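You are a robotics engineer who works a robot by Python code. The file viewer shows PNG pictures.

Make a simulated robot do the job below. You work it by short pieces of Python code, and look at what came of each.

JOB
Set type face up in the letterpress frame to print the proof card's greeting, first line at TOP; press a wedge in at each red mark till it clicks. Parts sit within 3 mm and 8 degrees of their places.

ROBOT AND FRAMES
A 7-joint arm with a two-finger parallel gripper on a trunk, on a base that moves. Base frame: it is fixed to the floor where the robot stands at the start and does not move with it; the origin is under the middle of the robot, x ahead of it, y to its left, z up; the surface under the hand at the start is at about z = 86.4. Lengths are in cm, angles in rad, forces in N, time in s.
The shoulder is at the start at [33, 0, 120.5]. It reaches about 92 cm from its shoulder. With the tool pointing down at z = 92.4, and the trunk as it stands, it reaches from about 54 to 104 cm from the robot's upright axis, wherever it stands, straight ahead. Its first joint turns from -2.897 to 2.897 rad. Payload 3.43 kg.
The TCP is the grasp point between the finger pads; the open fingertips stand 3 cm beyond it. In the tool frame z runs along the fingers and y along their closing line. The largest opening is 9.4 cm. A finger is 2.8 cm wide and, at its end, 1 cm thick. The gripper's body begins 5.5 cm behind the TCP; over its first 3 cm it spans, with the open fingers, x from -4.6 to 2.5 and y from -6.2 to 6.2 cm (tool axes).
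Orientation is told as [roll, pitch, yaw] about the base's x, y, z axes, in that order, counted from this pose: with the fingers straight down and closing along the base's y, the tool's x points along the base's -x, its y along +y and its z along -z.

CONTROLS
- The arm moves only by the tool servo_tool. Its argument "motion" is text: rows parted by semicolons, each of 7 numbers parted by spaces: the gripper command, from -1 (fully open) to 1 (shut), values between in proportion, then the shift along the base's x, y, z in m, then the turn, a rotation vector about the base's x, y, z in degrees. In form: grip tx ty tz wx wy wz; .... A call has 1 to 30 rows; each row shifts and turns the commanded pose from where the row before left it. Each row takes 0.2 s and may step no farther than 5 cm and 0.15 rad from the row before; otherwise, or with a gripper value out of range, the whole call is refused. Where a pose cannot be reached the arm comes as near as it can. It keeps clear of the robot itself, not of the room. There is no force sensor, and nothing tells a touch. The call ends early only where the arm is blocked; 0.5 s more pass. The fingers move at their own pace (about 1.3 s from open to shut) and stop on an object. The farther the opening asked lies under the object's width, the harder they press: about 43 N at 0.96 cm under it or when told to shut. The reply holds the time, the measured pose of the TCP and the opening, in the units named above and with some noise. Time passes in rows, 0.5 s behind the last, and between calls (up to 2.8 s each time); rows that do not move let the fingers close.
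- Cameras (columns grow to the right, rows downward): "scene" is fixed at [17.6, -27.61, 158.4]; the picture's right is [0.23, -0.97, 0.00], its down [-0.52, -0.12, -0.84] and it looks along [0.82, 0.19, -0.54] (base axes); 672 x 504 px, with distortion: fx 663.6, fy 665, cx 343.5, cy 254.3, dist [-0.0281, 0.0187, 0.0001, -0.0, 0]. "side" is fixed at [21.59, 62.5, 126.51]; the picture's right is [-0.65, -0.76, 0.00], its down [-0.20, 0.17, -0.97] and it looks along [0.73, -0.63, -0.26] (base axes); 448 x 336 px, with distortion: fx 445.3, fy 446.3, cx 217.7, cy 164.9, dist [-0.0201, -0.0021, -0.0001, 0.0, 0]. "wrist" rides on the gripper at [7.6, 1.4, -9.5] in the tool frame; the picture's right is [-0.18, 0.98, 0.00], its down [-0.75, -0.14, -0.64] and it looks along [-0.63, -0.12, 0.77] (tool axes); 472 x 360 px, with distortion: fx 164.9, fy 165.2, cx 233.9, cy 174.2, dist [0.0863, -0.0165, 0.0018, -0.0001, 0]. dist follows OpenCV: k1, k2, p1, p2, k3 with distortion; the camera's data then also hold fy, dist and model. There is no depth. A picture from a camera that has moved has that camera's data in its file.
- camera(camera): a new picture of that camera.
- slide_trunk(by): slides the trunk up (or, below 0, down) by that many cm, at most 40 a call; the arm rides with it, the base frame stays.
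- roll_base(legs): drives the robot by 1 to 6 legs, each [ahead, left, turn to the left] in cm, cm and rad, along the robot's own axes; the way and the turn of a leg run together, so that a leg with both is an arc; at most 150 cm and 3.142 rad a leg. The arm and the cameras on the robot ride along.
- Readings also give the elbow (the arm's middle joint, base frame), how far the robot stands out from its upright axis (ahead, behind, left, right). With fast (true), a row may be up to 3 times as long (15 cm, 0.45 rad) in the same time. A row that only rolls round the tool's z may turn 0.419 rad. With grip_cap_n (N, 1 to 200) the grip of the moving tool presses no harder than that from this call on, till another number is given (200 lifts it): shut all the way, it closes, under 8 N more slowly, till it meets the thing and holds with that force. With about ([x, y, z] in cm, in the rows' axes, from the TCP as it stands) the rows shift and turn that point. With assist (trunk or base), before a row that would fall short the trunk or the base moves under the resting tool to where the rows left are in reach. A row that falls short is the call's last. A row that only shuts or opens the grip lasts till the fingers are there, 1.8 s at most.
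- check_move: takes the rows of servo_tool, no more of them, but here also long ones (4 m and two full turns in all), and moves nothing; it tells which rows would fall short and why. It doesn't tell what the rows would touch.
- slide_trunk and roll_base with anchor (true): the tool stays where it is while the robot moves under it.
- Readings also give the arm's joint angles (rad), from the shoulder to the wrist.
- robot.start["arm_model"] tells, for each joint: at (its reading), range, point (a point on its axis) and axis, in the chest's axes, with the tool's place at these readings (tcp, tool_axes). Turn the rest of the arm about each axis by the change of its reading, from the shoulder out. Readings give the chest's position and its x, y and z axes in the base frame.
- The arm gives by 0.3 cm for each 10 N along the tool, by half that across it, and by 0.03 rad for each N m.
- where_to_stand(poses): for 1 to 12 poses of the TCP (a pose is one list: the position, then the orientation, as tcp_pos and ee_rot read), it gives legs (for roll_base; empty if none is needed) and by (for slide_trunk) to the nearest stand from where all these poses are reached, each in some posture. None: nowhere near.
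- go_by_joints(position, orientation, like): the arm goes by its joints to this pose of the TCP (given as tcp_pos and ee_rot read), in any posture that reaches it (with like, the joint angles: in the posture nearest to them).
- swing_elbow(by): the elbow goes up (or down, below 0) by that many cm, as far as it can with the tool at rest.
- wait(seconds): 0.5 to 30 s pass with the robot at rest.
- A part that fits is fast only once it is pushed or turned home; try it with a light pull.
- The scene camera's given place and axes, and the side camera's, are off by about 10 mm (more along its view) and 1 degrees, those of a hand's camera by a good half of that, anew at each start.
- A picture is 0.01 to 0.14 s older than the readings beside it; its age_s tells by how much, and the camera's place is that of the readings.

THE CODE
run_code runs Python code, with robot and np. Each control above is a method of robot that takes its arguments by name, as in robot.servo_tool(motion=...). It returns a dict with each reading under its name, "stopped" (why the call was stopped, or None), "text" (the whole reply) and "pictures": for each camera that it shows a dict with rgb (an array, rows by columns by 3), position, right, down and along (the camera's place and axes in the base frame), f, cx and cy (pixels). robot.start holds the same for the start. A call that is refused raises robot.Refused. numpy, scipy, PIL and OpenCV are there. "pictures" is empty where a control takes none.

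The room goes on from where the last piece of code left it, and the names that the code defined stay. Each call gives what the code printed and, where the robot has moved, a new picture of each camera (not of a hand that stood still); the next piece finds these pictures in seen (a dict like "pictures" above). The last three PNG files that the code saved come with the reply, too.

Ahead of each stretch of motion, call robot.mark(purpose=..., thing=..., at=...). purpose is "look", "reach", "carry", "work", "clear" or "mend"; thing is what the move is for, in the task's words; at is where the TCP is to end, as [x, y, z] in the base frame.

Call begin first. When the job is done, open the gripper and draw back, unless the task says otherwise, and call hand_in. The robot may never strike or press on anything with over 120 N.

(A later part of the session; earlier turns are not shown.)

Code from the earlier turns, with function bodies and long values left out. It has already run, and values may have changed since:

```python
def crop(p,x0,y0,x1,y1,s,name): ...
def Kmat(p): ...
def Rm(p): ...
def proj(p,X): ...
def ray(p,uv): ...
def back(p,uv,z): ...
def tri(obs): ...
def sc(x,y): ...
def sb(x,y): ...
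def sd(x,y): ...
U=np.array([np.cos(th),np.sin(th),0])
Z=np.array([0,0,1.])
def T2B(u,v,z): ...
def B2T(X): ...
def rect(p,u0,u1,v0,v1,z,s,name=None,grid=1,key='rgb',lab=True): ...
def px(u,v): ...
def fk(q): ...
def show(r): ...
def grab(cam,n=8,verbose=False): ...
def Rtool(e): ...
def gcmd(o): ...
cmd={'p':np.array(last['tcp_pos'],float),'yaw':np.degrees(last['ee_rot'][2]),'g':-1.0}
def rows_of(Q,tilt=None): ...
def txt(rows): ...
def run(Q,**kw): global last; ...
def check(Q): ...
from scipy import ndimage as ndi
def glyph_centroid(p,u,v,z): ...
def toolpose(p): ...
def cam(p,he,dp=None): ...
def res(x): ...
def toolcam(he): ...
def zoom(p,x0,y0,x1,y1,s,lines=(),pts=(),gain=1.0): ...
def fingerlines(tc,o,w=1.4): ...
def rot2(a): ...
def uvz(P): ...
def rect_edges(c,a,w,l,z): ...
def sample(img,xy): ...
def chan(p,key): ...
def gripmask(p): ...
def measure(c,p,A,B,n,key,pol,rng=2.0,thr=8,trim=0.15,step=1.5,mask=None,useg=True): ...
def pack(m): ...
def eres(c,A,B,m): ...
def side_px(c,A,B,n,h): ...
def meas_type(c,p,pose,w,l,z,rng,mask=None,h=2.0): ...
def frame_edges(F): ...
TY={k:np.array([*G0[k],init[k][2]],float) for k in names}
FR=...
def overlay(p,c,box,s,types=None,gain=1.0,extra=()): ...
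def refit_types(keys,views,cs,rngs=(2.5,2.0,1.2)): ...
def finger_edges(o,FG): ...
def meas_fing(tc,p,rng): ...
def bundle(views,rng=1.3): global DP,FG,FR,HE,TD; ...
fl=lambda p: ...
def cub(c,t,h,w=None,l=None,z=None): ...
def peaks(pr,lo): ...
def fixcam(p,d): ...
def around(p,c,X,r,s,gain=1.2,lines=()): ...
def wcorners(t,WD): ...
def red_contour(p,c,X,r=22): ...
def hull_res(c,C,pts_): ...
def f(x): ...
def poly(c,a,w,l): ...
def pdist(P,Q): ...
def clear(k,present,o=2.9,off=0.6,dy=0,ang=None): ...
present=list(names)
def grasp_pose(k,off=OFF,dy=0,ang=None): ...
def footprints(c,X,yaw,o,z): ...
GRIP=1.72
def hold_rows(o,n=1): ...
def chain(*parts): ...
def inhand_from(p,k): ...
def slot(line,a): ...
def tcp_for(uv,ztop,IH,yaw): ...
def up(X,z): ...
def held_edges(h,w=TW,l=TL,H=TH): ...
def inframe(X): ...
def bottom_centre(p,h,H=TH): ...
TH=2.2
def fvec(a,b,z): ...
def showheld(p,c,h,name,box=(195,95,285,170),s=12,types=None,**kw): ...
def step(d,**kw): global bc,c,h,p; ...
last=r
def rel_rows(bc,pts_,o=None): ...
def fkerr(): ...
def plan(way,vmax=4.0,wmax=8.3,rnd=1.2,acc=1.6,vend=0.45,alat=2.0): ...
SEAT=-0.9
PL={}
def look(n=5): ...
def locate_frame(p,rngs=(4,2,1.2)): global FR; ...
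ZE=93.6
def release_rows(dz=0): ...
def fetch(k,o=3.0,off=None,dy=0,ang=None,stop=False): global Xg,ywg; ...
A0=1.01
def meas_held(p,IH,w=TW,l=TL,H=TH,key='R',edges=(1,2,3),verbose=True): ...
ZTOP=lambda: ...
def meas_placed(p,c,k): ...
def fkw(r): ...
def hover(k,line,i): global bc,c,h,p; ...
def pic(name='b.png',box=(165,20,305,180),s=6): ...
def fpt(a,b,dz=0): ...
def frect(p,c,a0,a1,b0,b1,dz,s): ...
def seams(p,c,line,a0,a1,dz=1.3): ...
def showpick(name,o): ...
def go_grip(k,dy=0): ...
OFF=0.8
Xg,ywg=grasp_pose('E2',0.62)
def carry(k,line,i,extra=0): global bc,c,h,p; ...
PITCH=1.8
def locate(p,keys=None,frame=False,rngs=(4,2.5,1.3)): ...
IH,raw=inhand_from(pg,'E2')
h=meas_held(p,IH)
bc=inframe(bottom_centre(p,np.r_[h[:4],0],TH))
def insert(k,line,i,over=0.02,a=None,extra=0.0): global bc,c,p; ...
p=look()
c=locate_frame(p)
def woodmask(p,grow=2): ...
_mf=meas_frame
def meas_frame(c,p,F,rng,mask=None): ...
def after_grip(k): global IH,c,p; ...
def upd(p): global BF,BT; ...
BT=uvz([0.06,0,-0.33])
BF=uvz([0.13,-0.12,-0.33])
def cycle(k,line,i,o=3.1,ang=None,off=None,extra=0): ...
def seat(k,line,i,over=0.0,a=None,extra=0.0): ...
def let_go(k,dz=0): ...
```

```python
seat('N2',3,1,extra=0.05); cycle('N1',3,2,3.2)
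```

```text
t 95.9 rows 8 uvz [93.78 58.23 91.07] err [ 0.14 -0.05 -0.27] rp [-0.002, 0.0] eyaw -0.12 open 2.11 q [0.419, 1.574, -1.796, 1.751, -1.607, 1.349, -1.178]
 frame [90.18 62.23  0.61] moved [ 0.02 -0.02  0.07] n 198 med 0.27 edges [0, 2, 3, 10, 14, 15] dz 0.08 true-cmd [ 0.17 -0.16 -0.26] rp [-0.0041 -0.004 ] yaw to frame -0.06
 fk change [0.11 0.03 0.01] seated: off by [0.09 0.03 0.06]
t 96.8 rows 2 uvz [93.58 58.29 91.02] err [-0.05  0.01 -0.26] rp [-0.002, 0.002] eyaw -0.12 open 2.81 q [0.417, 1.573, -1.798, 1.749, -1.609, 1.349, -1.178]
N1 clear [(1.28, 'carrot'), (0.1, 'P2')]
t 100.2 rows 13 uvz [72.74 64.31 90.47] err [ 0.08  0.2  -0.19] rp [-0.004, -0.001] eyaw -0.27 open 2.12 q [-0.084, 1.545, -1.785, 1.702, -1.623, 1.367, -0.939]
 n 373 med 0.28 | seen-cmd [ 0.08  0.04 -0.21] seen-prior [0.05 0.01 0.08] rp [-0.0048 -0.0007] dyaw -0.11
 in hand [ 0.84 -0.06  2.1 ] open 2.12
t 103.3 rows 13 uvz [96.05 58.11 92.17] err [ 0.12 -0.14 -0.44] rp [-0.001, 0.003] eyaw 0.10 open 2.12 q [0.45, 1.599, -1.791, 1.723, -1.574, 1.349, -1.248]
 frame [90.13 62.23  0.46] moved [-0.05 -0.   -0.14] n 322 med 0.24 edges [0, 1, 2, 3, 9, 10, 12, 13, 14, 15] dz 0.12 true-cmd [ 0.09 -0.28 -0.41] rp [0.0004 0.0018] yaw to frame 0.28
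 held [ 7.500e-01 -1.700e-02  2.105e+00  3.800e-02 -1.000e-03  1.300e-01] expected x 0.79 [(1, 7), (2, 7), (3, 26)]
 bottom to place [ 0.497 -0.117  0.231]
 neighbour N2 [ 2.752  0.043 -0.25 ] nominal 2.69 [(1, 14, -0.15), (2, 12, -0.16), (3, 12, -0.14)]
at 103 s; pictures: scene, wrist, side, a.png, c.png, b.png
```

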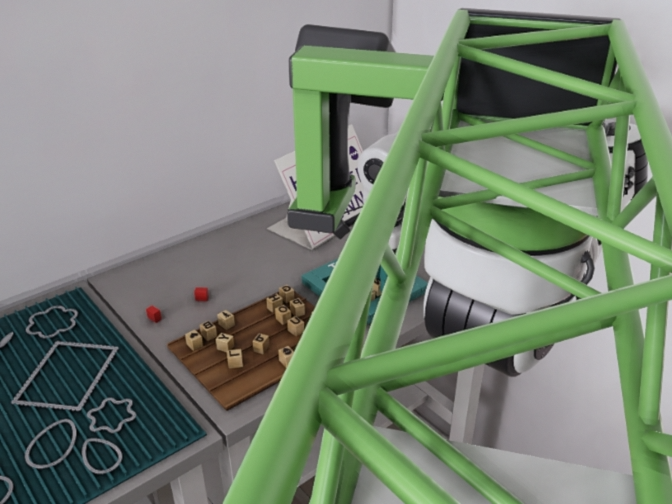

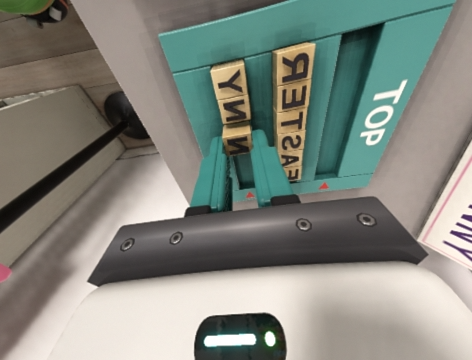

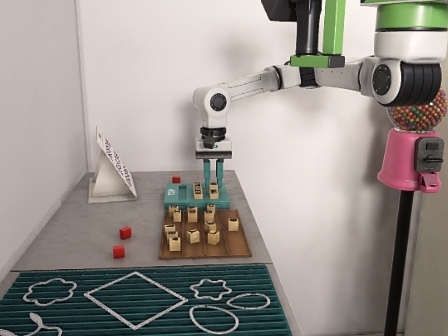

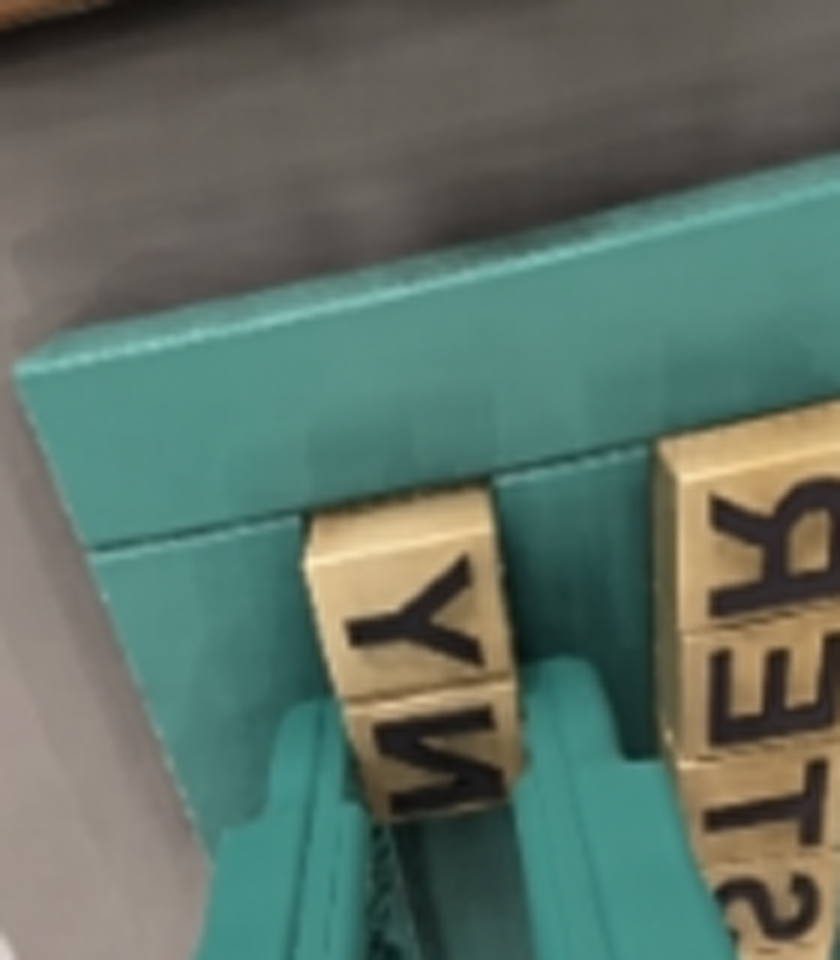

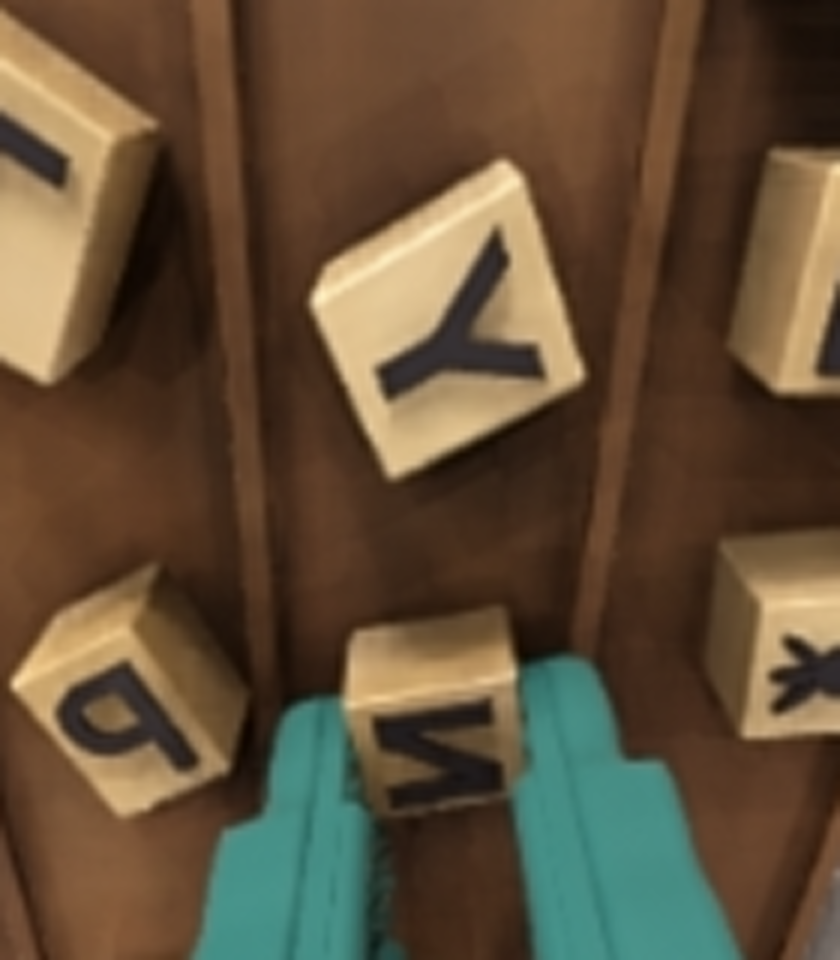

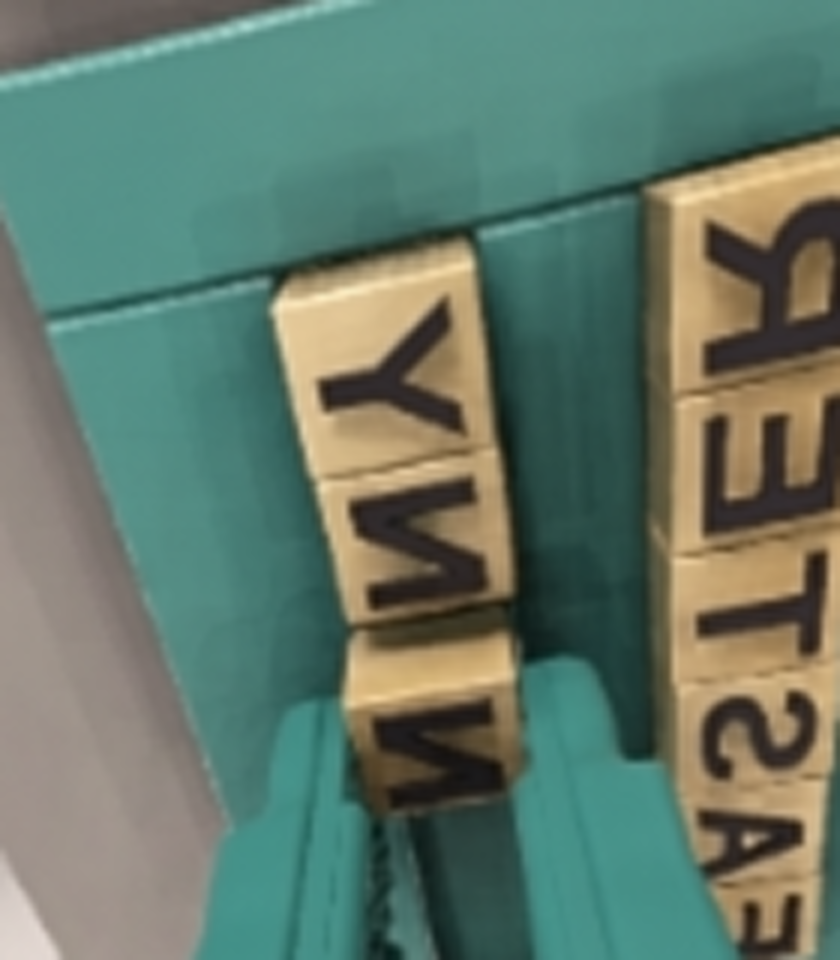

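```python
pr=list(present)
for k in ['U','B','carrot','egg','Y2','P2','P1','O','H']:
    print(k,[(o,clear(k,pr,o,0.8)) for o in(2.85,3.2)]); pr.remove(k)
seat('N1',3,2,extra=0.06)
```

```text
U [(2.85, [(0.27, 'O'), (1.08, 'D')]), (3.2, [(0.1, 'O'), (1.08, 'D')])]
B [(2.85, [(0.59, 'carrot'), (0.6, 'Y2')]), (3.2, [(0.6, 'carrot'), (0.42, 'Y2')])]
carrot [(2.85, [(1.37, 'Y2'), (3.74, 'heart')]), (3.2, [(1.28, 'Y2'), (3.78, 'heart')])]
egg [(2.85, [(2.05, 'P2'), (5.46, 'P2')]), (3.2, [(1.9, 'P2'), (5.63, 'P2')])]
Y2 [(2.85, [(1.3, 'heart'), (1.42, 'L')]), (3.2, [(1.14, 'heart'), (1.32, 'L')])]
P2 [(2.85, [(1.0, 'L'), (4.36, 'O')]), (3.2, [(0.82, 'L'), (4.19, 'O')])]
P1 [(2.85, [(0.95, 'G'), (1.07, 'D')]), (3.2, [(0.77, 'G'), (0.89, 'D')])]
O [(2.85, [(0.3, 'H'), (1.73, 'D')]), (3.2, [(0.13, 'H'), (1.63, 'D')])]
H [(2.85, [(-0.1, 'G'), (3.75, 'G')]), (3.2, [(-0.27, 'G'), (3.93, 'G')])]
t 105.2 rows 8 uvz [95.53 58.19 91.43] err [ 0.1  -0.17 -0.07] rp [-0.003, 0.003] eyaw 0.21 open 2.12 q [0.438, 1.587, -1.803, 1.717, -1.587, 1.342, -1.237]
 frame [90.27 62.22  0.37] moved [ 0.14 -0.   -0.1 ] n 311 med 0.24 edges [0, 1, 2, 3, 9, 10, 12, 14, 15] dz 0.05 true-cmd [ 0.27 -0.23 -0.25] rp [-0.0053  0.0021] yaw to frame 0.32
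 fk change [0.17 0.05 0.23] seated: off by [0.04 0.04 0.17]
t 106.4 rows 2 uvz [95.62 58.3  91.28] err [ 0.19 -0.06 -0.05] rp [0.001, 0.0] eyaw 0.21 open 2.81 q [0.438, 1.583, -1.806, 1.719, -1.595, 1.335, -1.234]
at 106 s; pictures: scene, wrist, side, a.png
```

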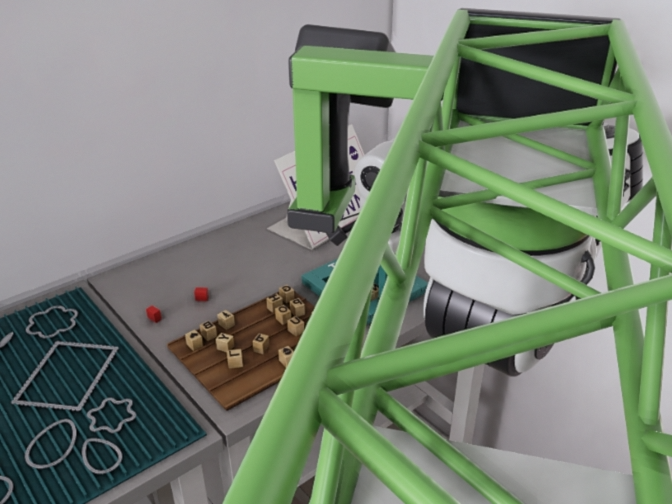

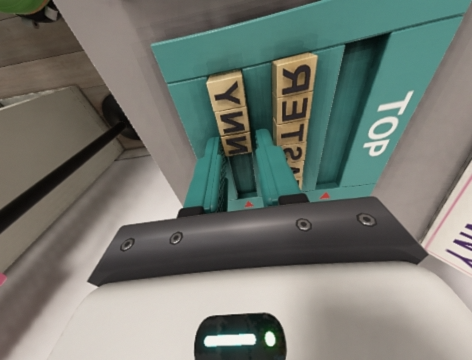

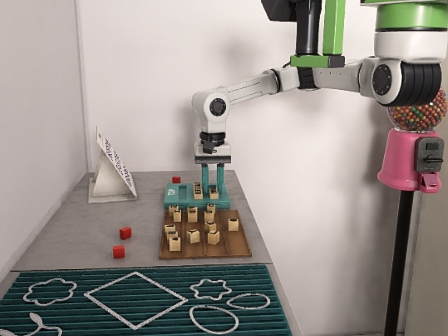

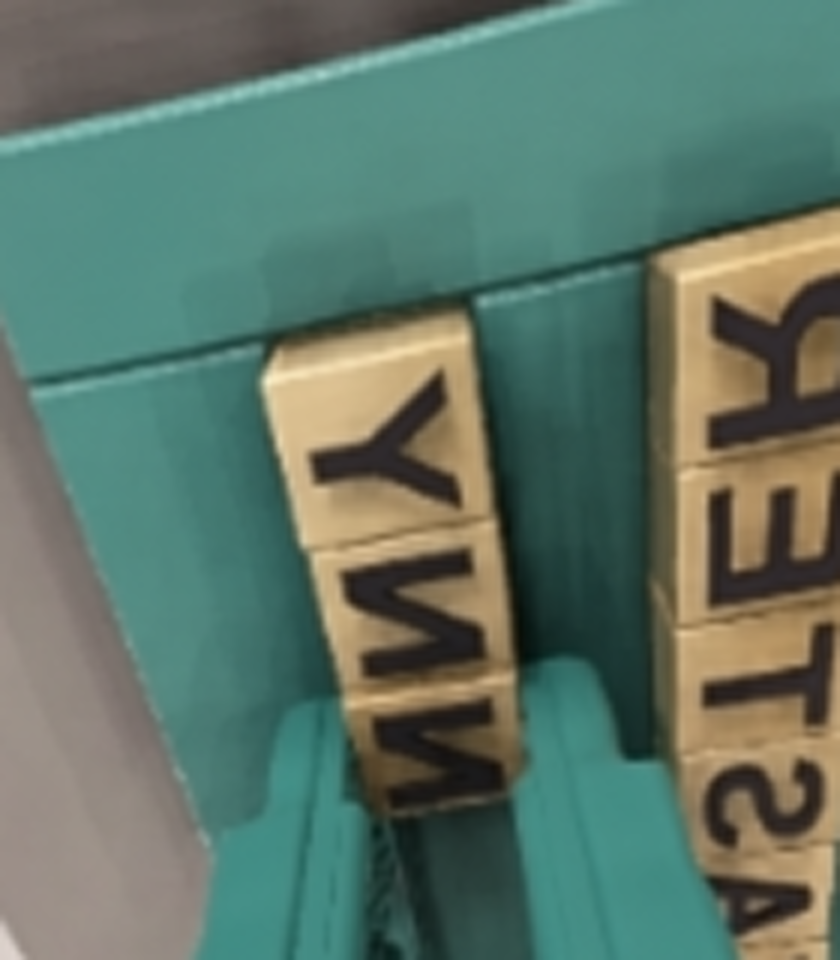

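```python
def insert(k,line,i,over=0.0,a=None,extra=0.0):
    global p,c,bc
    a=(A0+PITCH*i if a is None else a); b=(2-line)*FR[6]; sg=1 if bc[1]>b else -1; e0=fkerr(); g=a+extra
    pts_=[(g+0.25,b+sg*0.10,0.05),(g+0.22,b+sg*0.03,-0.1),(g+0.22,b-sg*0.05,-0.21),(g+0.2,b-sg*0.11,-0.32),(g+0.15,b,-0.6),(g+0.03,b,-0.8)]+([((g+a)/2-0.02,b,-0.83)] if extra>0.1 else [])+[(a-over,b,-0.85),(a-over,b,SEAT-0.06)]
    run(rel_rows(bc,pts_)); p=look(); c=locate_frame(p); bc=inframe(bottom_centre(p,np.r_[h[:4],0],TH))
    print(' fk change',(fkerr()-e0).round(2),'seated: off by',(bc-[a,b,SEAT]).round(2)); PL[k]=(line,i)
    return bc-[a,b,SEAT]
def careful(k,line,i,o=2.85,off=None,dy=0,ang=None):
    global p,c
    fetch(k,o,off=off,dy=dy,ang=ang,stop=True); p=look(); c=locate(p); showpick('a.png',last['opening'])
    e=B2T(p['true']-Xg); print(' above by',e.round(2),'opening',last['opening']); assert np.hypot(*e[:2])<0.45
    go_grip(k); upd(p); pic('c.png'); carry(k,line,i); upd(p); pic()
careful('U',3,3,dy=-0.02)
```

```text
t 108.9 rows 10 uvz [79.64 59.96 92.11] err [ 0.13 -0.01 -0.06] rp [-0.002, -0.001] eyaw 0.04 open 2.81 q [0.134, 1.59, -1.791, 1.852, -1.614, 1.358, -0.831]
 n 265 med 0.27 | seen-cmd [ 0.08 -0.09 -0.3 ] seen-prior [ 0.06 -0.04  0.1 ] rp [-0.0023 -0.0032] dyaw -0.08
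 above by [ 0.01 -0.07  1.49] opening 2.81
t 110.4 rows 4 uvz [79.66 60.02 90.47] err [ 0.17 -0.02 -0.26] rp [-0.002, -0.003] eyaw 0.04 open 2.13 q [0.131, 1.569, -1.813, 1.84, -1.637, 1.342, -0.834]
 n 252 med 0.27 | seen-cmd [ 0.17 -0.09 -0.3 ] seen-prior [ 0.05 -0.02  0.1 ] rp [-0.0025 -0.0028] dyaw -0.10
 in hand [0.9  0.03 2.08] open 2.13
t 113.1 rows 11 uvz [97.95 58.15 92.48] err [ 0.14 -0.13 -0.17] rp [-0.001, 0.0] eyaw 0.22 open 2.13 q [0.468, 1.607, -1.796, 1.682, -1.557, 1.344, -1.306]
 frame [90.19 62.23  0.46] moved [-0.08  0.    0.09] n 292 med 0.21 edges [1, 2, 3, 9, 10, 13, 14, 15] dz 0.10 true-cmd [ 0.25 -0.25 -0.32] rp [-0.0016  0.0012] yaw to frame 0.14
 held [ 8.43e-01 -1.00e-03  2.08e+00  1.46e-01  4.00e-03  2.58e-01] expected x 0.85 [(1, 7), (2, 7), (3, 26)]
 bottom to place [ 0.579 -0.057  0.385]
 neighbour N1 [ 4.626  0.057 -0.015] nominal 4.49 [(1, 14, -0.14), (2, 12, -0.12), (3, 12, -0.14)]
at 113 s; pictures: scene, wrist, side, a.png, c.png, b.png
```

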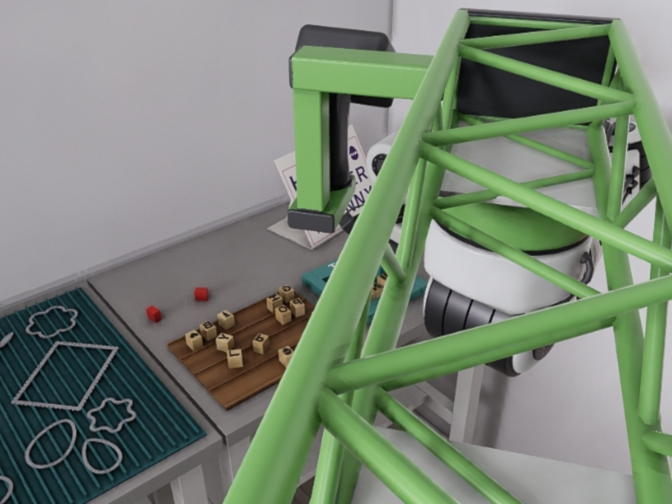

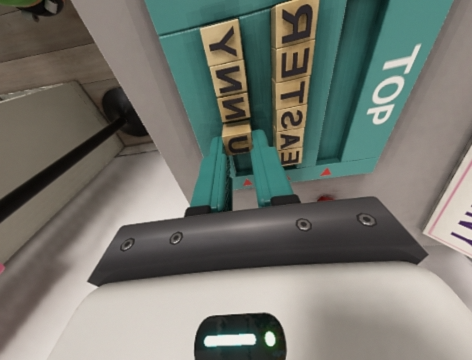

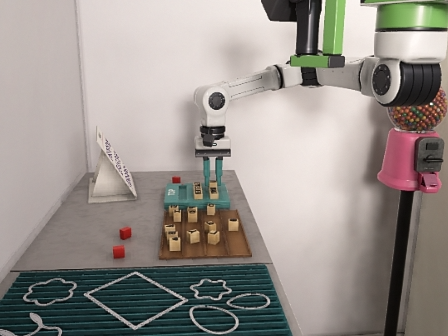

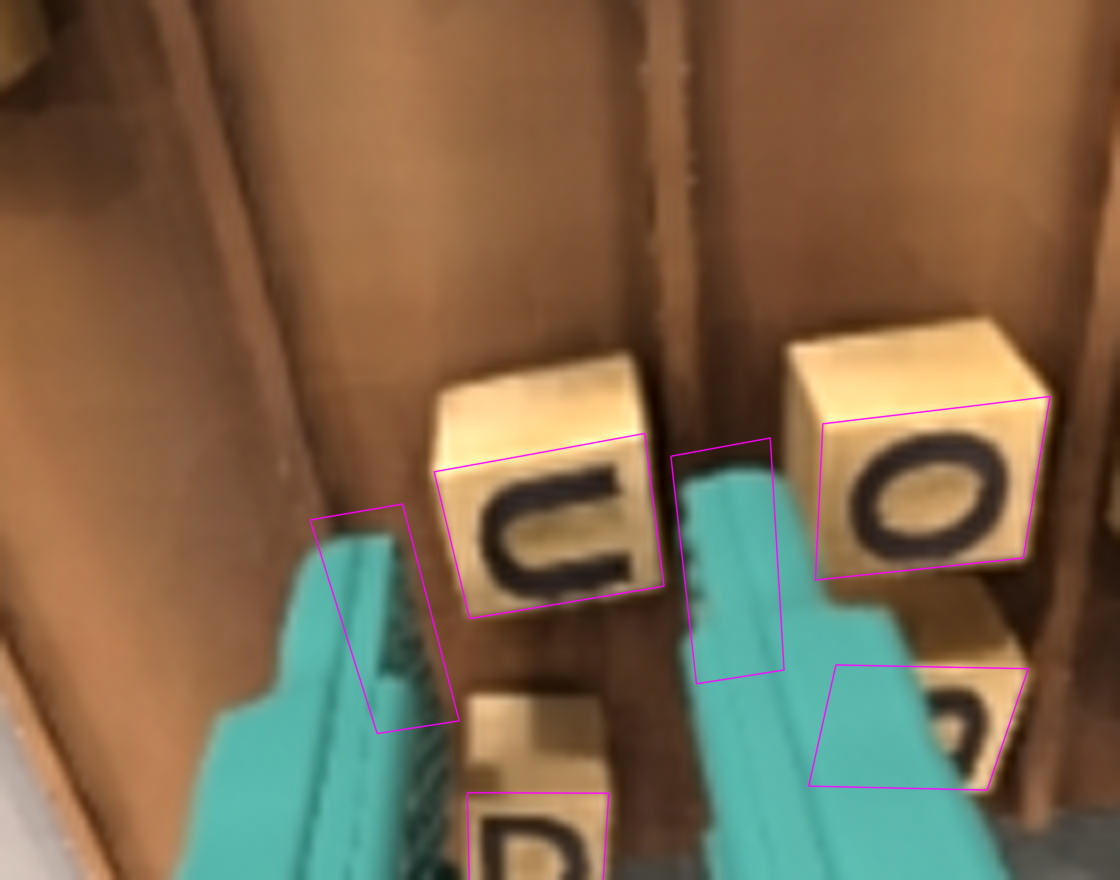

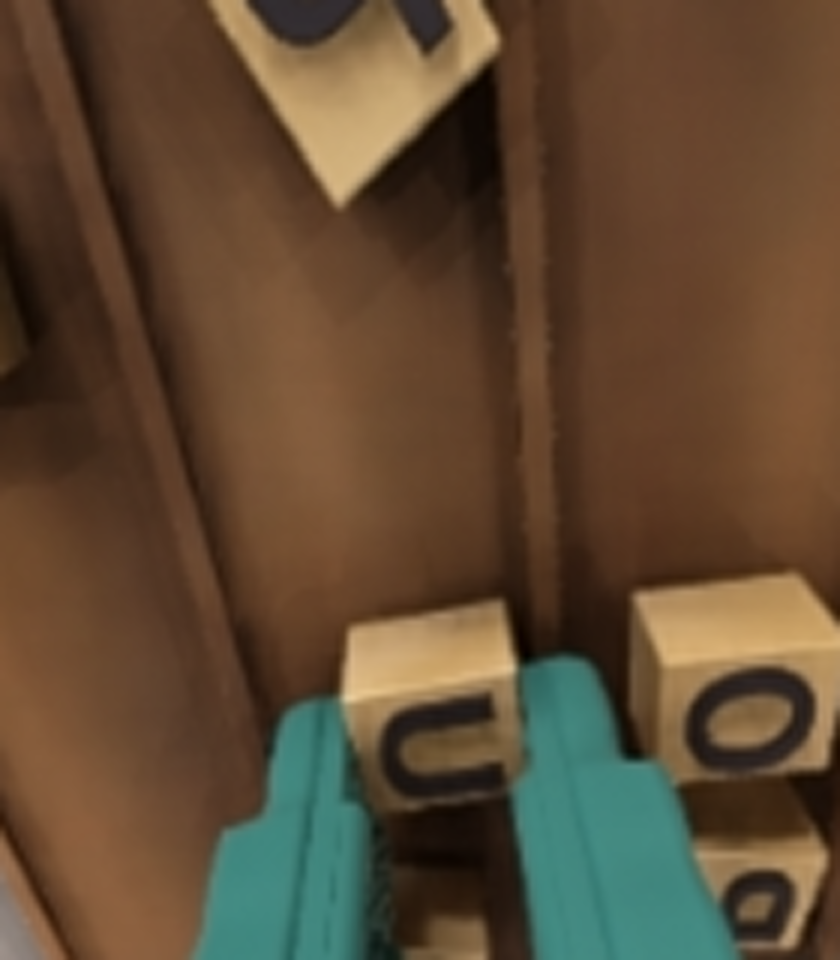

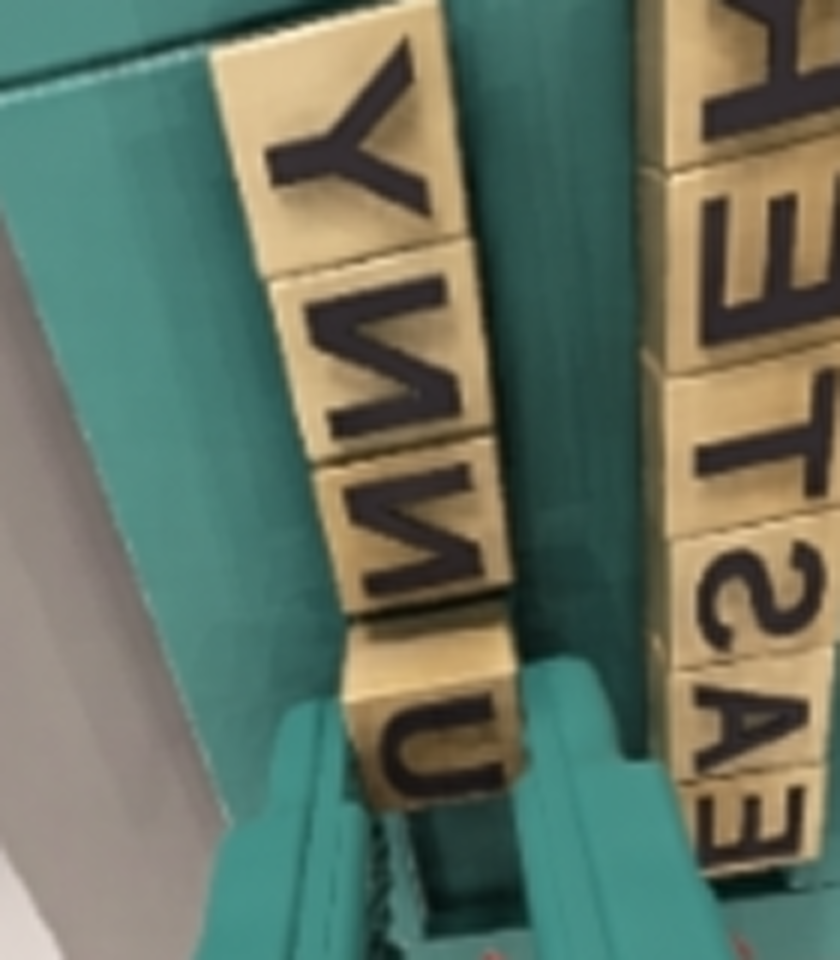

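```python
def mins(line,a0=-0.4,a1=11.2):
    sm=seams(p,c,line,a0,a1); return [round((a[0]+b[0])/2,2) for a,b in zip(sm,sm[1:]) if a[1]<-20 and b[1]>25 and b[0]-a[0]<0.22]
print(mins(2),mins(3))
seat('U',3,3,over=0.02,extra=0.13); cycle('B',3,4,3.1)
print(mins(2),mins(3))
```

```text
[1.78, 3.55, 5.34, 7.1, 8.94] [0.04, 1.87, 3.7, 5.6]
t 115.3 rows 9 uvz [97.41 58.18 91.22] err [ 0.2  -0.16 -0.09] rp [-0.003, 0.0] eyaw 0.22 open 2.13 q [0.456, 1.59, -1.812, 1.682, -1.576, 1.33, -1.29]
 frame [90.17 62.24  0.38] moved [-0.02  0.02 -0.08] n 298 med 0.22 edges [1, 2, 3, 9, 10, 13, 14, 15] dz 0.08 true-cmd [ 0.29 -0.19 -0.19] rp [-0.0027  0.0027] yaw to frame 0.17
 fk change [0.04 0.06 0.14] seated: off by [0.04 0.05 0.06]
t 116.2 rows 2 uvz [97.4  58.31 91.13] err [ 0.19 -0.03 -0.11] rp [0.0, 0.004] eyaw -0.35 open 2.8 q [0.456, 1.588, -1.813, 1.681, -1.578, 1.33, -1.283]
B clear [(0.6, 'carrot'), (0.47, 'Y2')]
t 120.0 rows 15 uvz [67.61 67.96 90.51] err [ 0.09 -0.26 -0.12] rp [0.006, 0.001] eyaw -0.13 open 2.12 q [-0.251, 1.55, -1.791, 1.548, -1.592, 1.347, -0.723]
 n 183 med 0.28 | seen-cmd [ 0.15 -0.23 -0.28] seen-prior [0.01 0.02 0.11] rp [ 0.0056 -0.0003] dyaw -0.13
 in hand [0.85 0.18 2.02] open 2.12
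t 123.3 rows 15 uvz [99.55 58.16 92.5 ] err [ 0.14 -0.15 -0.05] rp [0.002, -0.002] eyaw 0.09 open 2.12 q [0.48, 1.613, -1.805, 1.653, -1.548, 1.333, -1.346]
 frame [90.1  62.19  0.41] moved [-0.07 -0.06  0.02] n 292 med 0.18 edges [1, 2, 3, 5, 9, 13, 14, 15] dz 0.12 true-cmd [ 0.15 -0.26 -0.27] rp [ 0.0002 -0.0007] yaw to frame 0.00
 held [ 7.080e-01 -5.000e-03  2.012e+00 -1.780e-01  2.000e-03  1.840e-01] expected x 0.80 [(1, 7), (2, 7), (3, 25)]
 bottom to place [0.507 0.004 0.397]
 neighbour U [ 6.371  0.046 -0.471] nominal 6.29 [(1, 14, -0.14), (2, 12, -0.14), (3, 12, -0.13)]
[1.8, 3.57, 5.37, 7.12, 8.94] [1.89, 3.67, 5.46, 7.33]
at 123 s; pictures: scene, wrist, side, a.png, c.png, b.png
```

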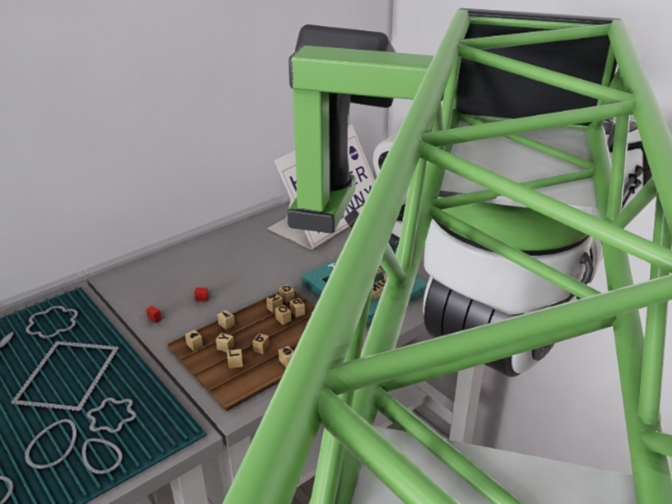

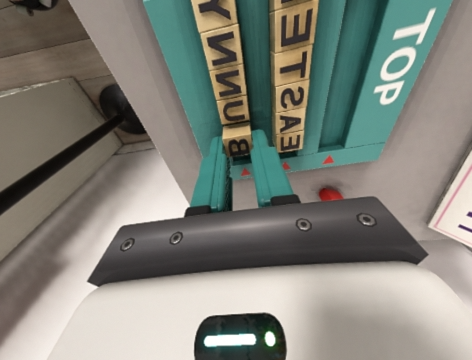

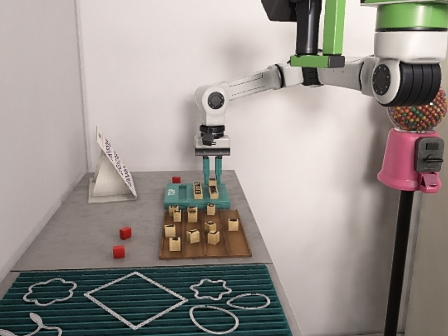

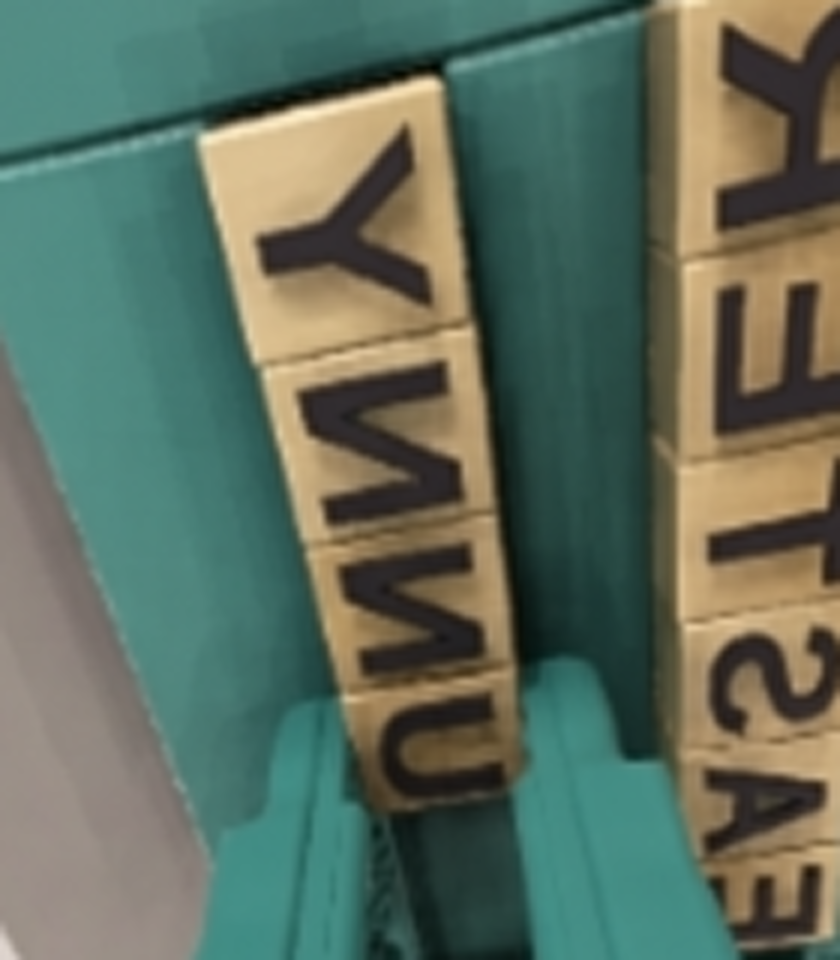

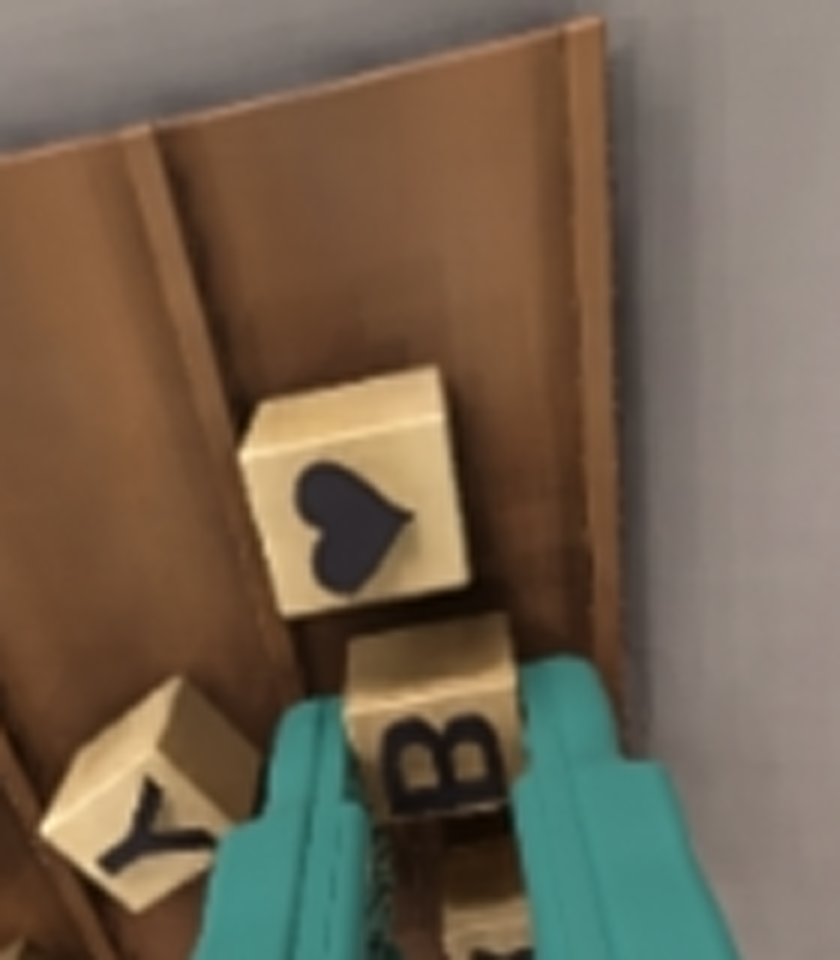

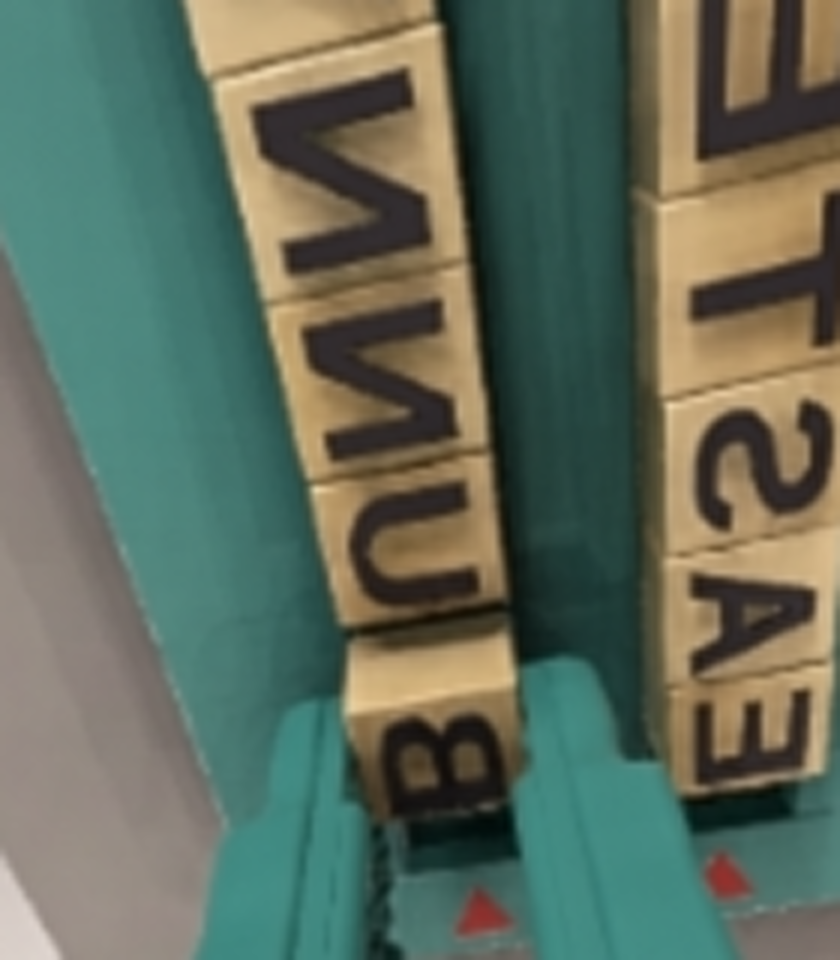

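```python
seat('B',3,4,over=0.03,extra=0.08); careful('carrot',3,5,o=3.3,ang=TY['carrot'][2]-360)
print(mins(2),mins(3))
```

```text
t 125.2 rows 8 uvz [99.03 58.31 90.94] err [ 0.16  0.01 -0.25] rp [0.002, -0.002] eyaw 0.09 open 2.12 q [0.469, 1.595, -1.822, 1.655, -1.569, 1.318, -1.33]
 frame [90.09 62.21  0.42] moved [-0.02  0.02  0.01] n 296 med 0.22 edges [1, 2, 3, 9, 13, 14, 15] dz 0.10 true-cmd [ 0.11 -0.19 -0.23] rp [ 0.0015 -0.0015] yaw to frame -0.01
 fk change [-0.03  0.07  0.05] seated: off by [-0.05  0.05 -0.03]
t 126.0 rows 1 uvz [99.05 58.31 90.93] err [ 0.18  0.   -0.26] rp [0.002, -0.002] eyaw 0.09 open 2.8 q [0.469, 1.595, -1.822, 1.653, -1.569, 1.318, -1.33]
t 131.8 rows 27 uvz [69.95 68.84 91.97] err [ 0.26  0.08 -0.16] rp [0.005, -0.003] eyaw 0.08 open 3.28 q [-0.218, 1.564, -1.796, 1.518, -1.564, 1.347, 2.241]
 n 219 med 0.34 | seen-cmd [ 0.48  0.07 -0.3 ] seen-prior [-0.04 -0.03  0.1 ] rp [ 0.0022 -0.0014] dyaw 0.04
 above by [0.37 0.17 1.44] opening 3.28
t 133.6 rows 4 uvz [69.45 68.61 90.6 ] err [ 0.13  0.03 -0.13] rp [0.005, -0.003] eyaw 0.19 open 2.12 q [-0.227, 1.545, -1.812, 1.518, -1.581, 1.33, 2.251]
 n 169 med 0.29 | seen-cmd [ 0.47 -0.09 -0.36] seen-prior [ 0.05 -0.06 -0.  ] rp [ 0.0034 -0.0015] dyaw 0.08
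 in hand [ 0.84 -0.17  2.03] open 2.12
t 139.5 rows 27 uvz [101.26  58.41  92.48] err [ 0.05  0.11 -0.13] rp [0.001, -0.004] eyaw 0.28 open 2.12 q [0.489, 1.593, -1.812, 1.606, -1.56, 1.33, -1.401]
 frame [90.19 62.18  0.31] moved [ 0.1  -0.03 -0.11] n 258 med 0.18 edges [1, 2, 3, 5, 13, 14, 15] dz 0.10 true-cmd [ 0.12 -0.17 -0.31] rp [ 0.0004 -0.0035] yaw to frame 0.30
 held [ 0.779 -0.008  2.026 -0.117  0.003  0.231] expected x 0.79 [(1, 7), (2, 7), (3, 26)]
 bottom to place [0.352 0.085 0.409]
 neighbour B [ 8.049  0.051 -0.151] nominal 8.09 [(1, 14, -0.18), (2, 12, -0.11), (3, 12, -0.16)]
[3.56, 5.33, 7.12, 8.9] [3.58, 5.37, 7.13]
at 139 s; pictures: scene, wrist, side, a.png, c.png, b.png
```

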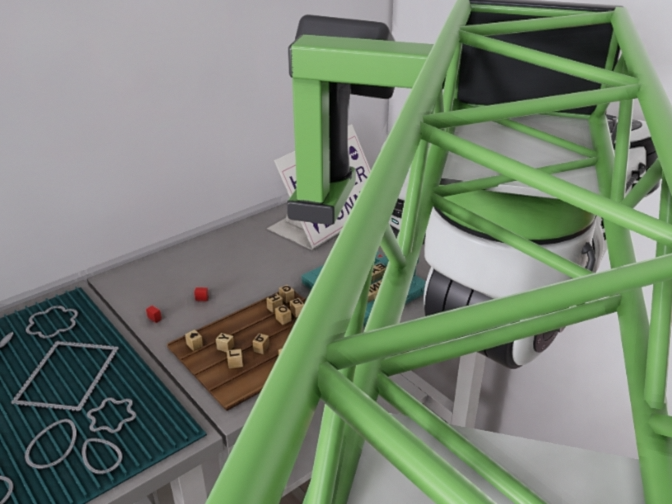

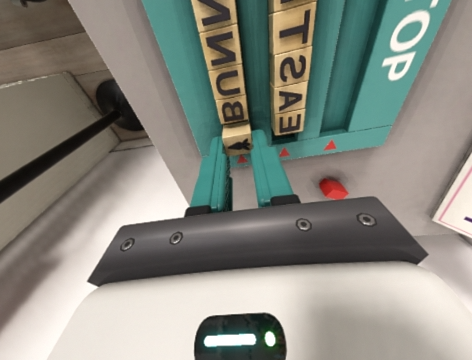

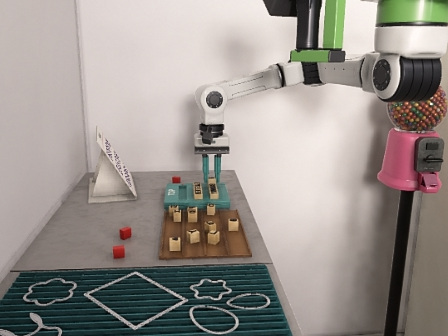

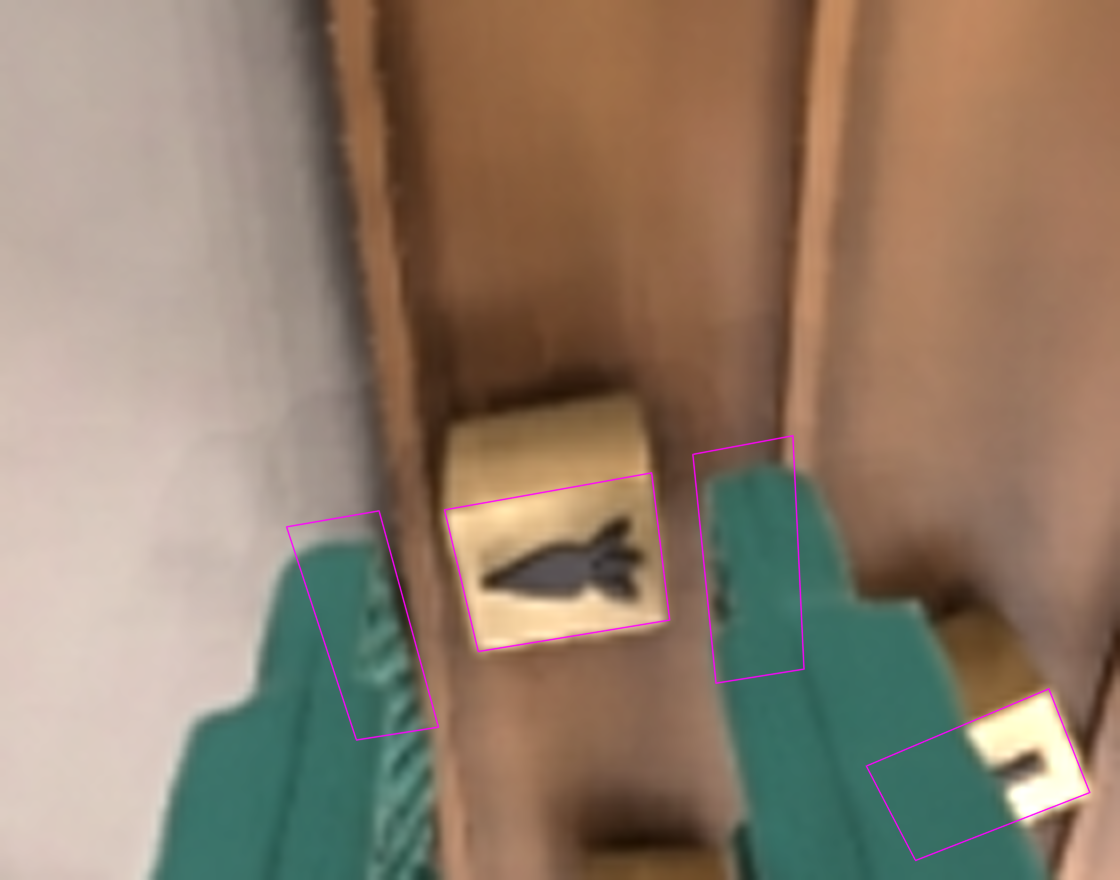

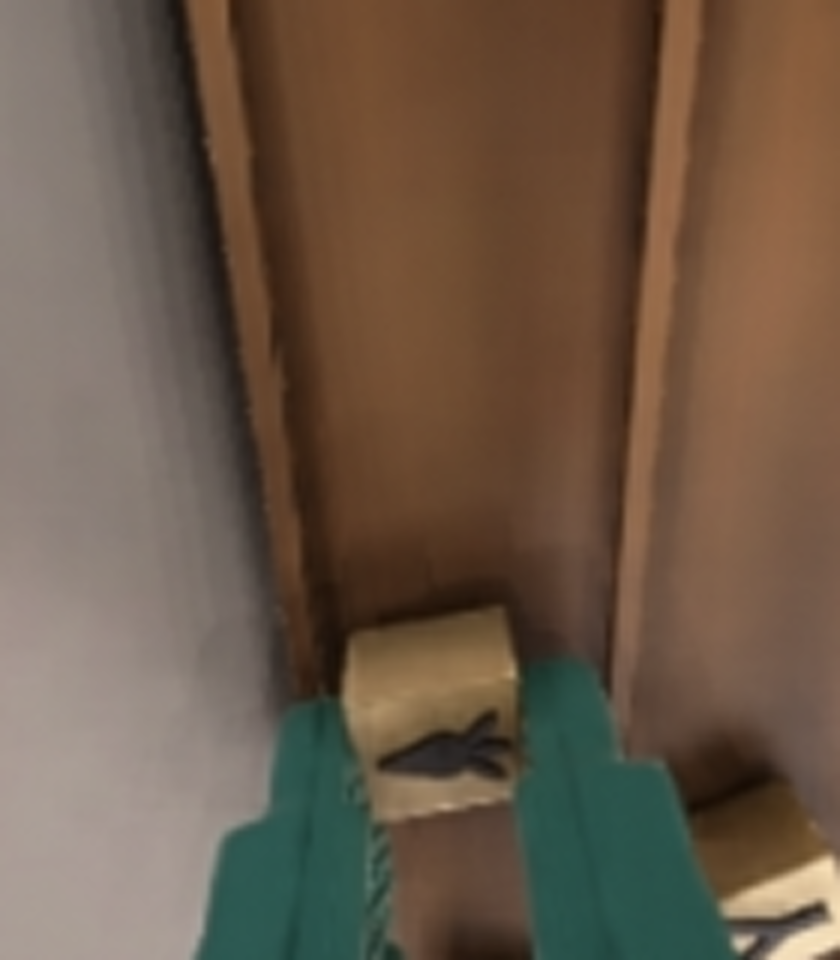

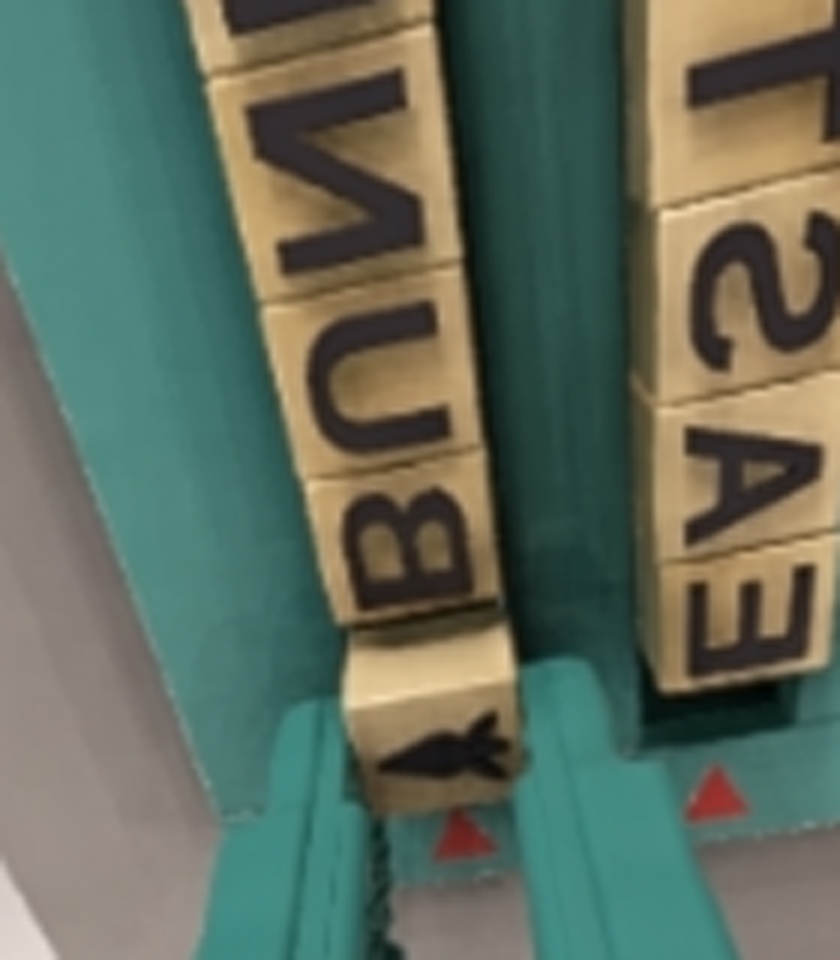

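```python
def yawoff(yaw): return 0.18*(Rtool([0,0,np.radians(yaw)])[:,0]+U)
def upd(p):
    global BT,BF
    e=p['true']-p['cmd']['p']-yawoff(p['cmd']['yaw']); z=0.5*e[2]+0.5*BT[2]
    if B2T(p['true'])[0]>87: BF=0.5*BF+0.5*e
    else: BT=0.7*BT+0.3*e
    BT[2]=z; BF[2]=z
def fetch(k,o=3.0,off=None,dy=0,ang=None,stop=False):
    global Xg,ywg
    Xg,ywg=grasp_pose(k,OFF if off is None else off,dy,ang); X=Xg-BT-yawoff(ywg)
    robot.mark(purpose='reach',thing='type '+k.rstrip('12'),at=Xg.round(1).tolist())
    way=[(up(cmd['p'],ZE+0.4),None,None),(up(X,ZE+0.2),ywg,o),(X+(1.5*Z if stop else 0),ywg,o)]
    Q=plan(way); t_=robot.check_move(motion=txt(rows_of(Q if len(Q)<=30 else Q[::-2][::-1])))['text']
    if 'every row' not in t_: print(t_); raise RuntimeError('reach')
    run(Q if stop else chain(lambda:Q,lambda:hold_rows(GRIP)))
BT=uvz([0.11,-0.08,-0.3]); ZC=94.5
seat('carrot',3,5,over=0.05); cycle('egg',1,0,3.3)
```

```text
t 141.6 rows 8 uvz [100.83  58.22  91.03] err [ 0.02  0.01 -0.22] rp [0.0, 0.0] eyaw -0.00 open 2.12 q [0.487, 1.559, -1.815, 1.604, -1.592, 1.328, -1.391]
 frame [90.18 62.2   0.5 ] moved [-0.    0.03  0.19] n 349 med 0.23 edges [1, 2, 3, 5, 9, 13, 14, 15] dz 0.00 true-cmd [ 0.18 -0.14 -0.27] rp [-0.0017  0.0001] yaw to frame -0.02
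 fk change [0.06 0.03 0.14] seated: off by [-0.02 -0.03 -0.02]
t 142.5 rows 1 uvz [100.85  58.24  91.01] err [ 0.04  0.03 -0.24] rp [0.0, 0.0] eyaw -0.00 open 2.83 q [0.487, 1.559, -1.815, 1.602, -1.592, 1.328, -1.393]
egg clear [(1.86, 'P2'), (5.68, 'P2')]
t 146.3 rows 15 uvz [73.84 54.71 90.46] err [-0.09  0.04 -0.21] rp [0.0, -0.001] eyaw 0.16 open 2.11 q [0.077, 1.543, -1.841, 2.033, -1.723, 1.344, -0.449]
 n 203 med 0.36 | seen-cmd [ 0.01 -0.12 -0.42] seen-prior [-0.02 -0.11 -0.04] rp [ 0.0012 -0.0023] dyaw 0.20
 in hand [0.71 0.07 1.91] open 2.11
t 149.2 rows 12 uvz [92.08 66.55 92.22] err [-0.02 -0.04 -0.32] rp [-0.001, -0.004] eyaw -0.09 open 2.11 q [0.201, 1.564, -1.778, 1.478, -1.562, 1.365, -1.234]
 frame [90.1  62.36  0.4 ] moved [-0.08  0.16 -0.11] n 81 med 0.23 edges [0, 2, 11, 14, 15] dz -0.19 true-cmd [ 0.12 -0.08 -0.55] rp [-0.     -0.0042] yaw to frame 0.08
 held [ 5.960e-01 -1.000e-02  1.913e+00  1.040e-01  1.000e-03  1.310e-01] expected x 0.66 [(1, 7), (2, 7), (3, 26)]
 bottom to place [ 0.558 -0.082  0.196]
at 149 s; pictures: scene, wrist, side, a.png, c.png, b.png
```

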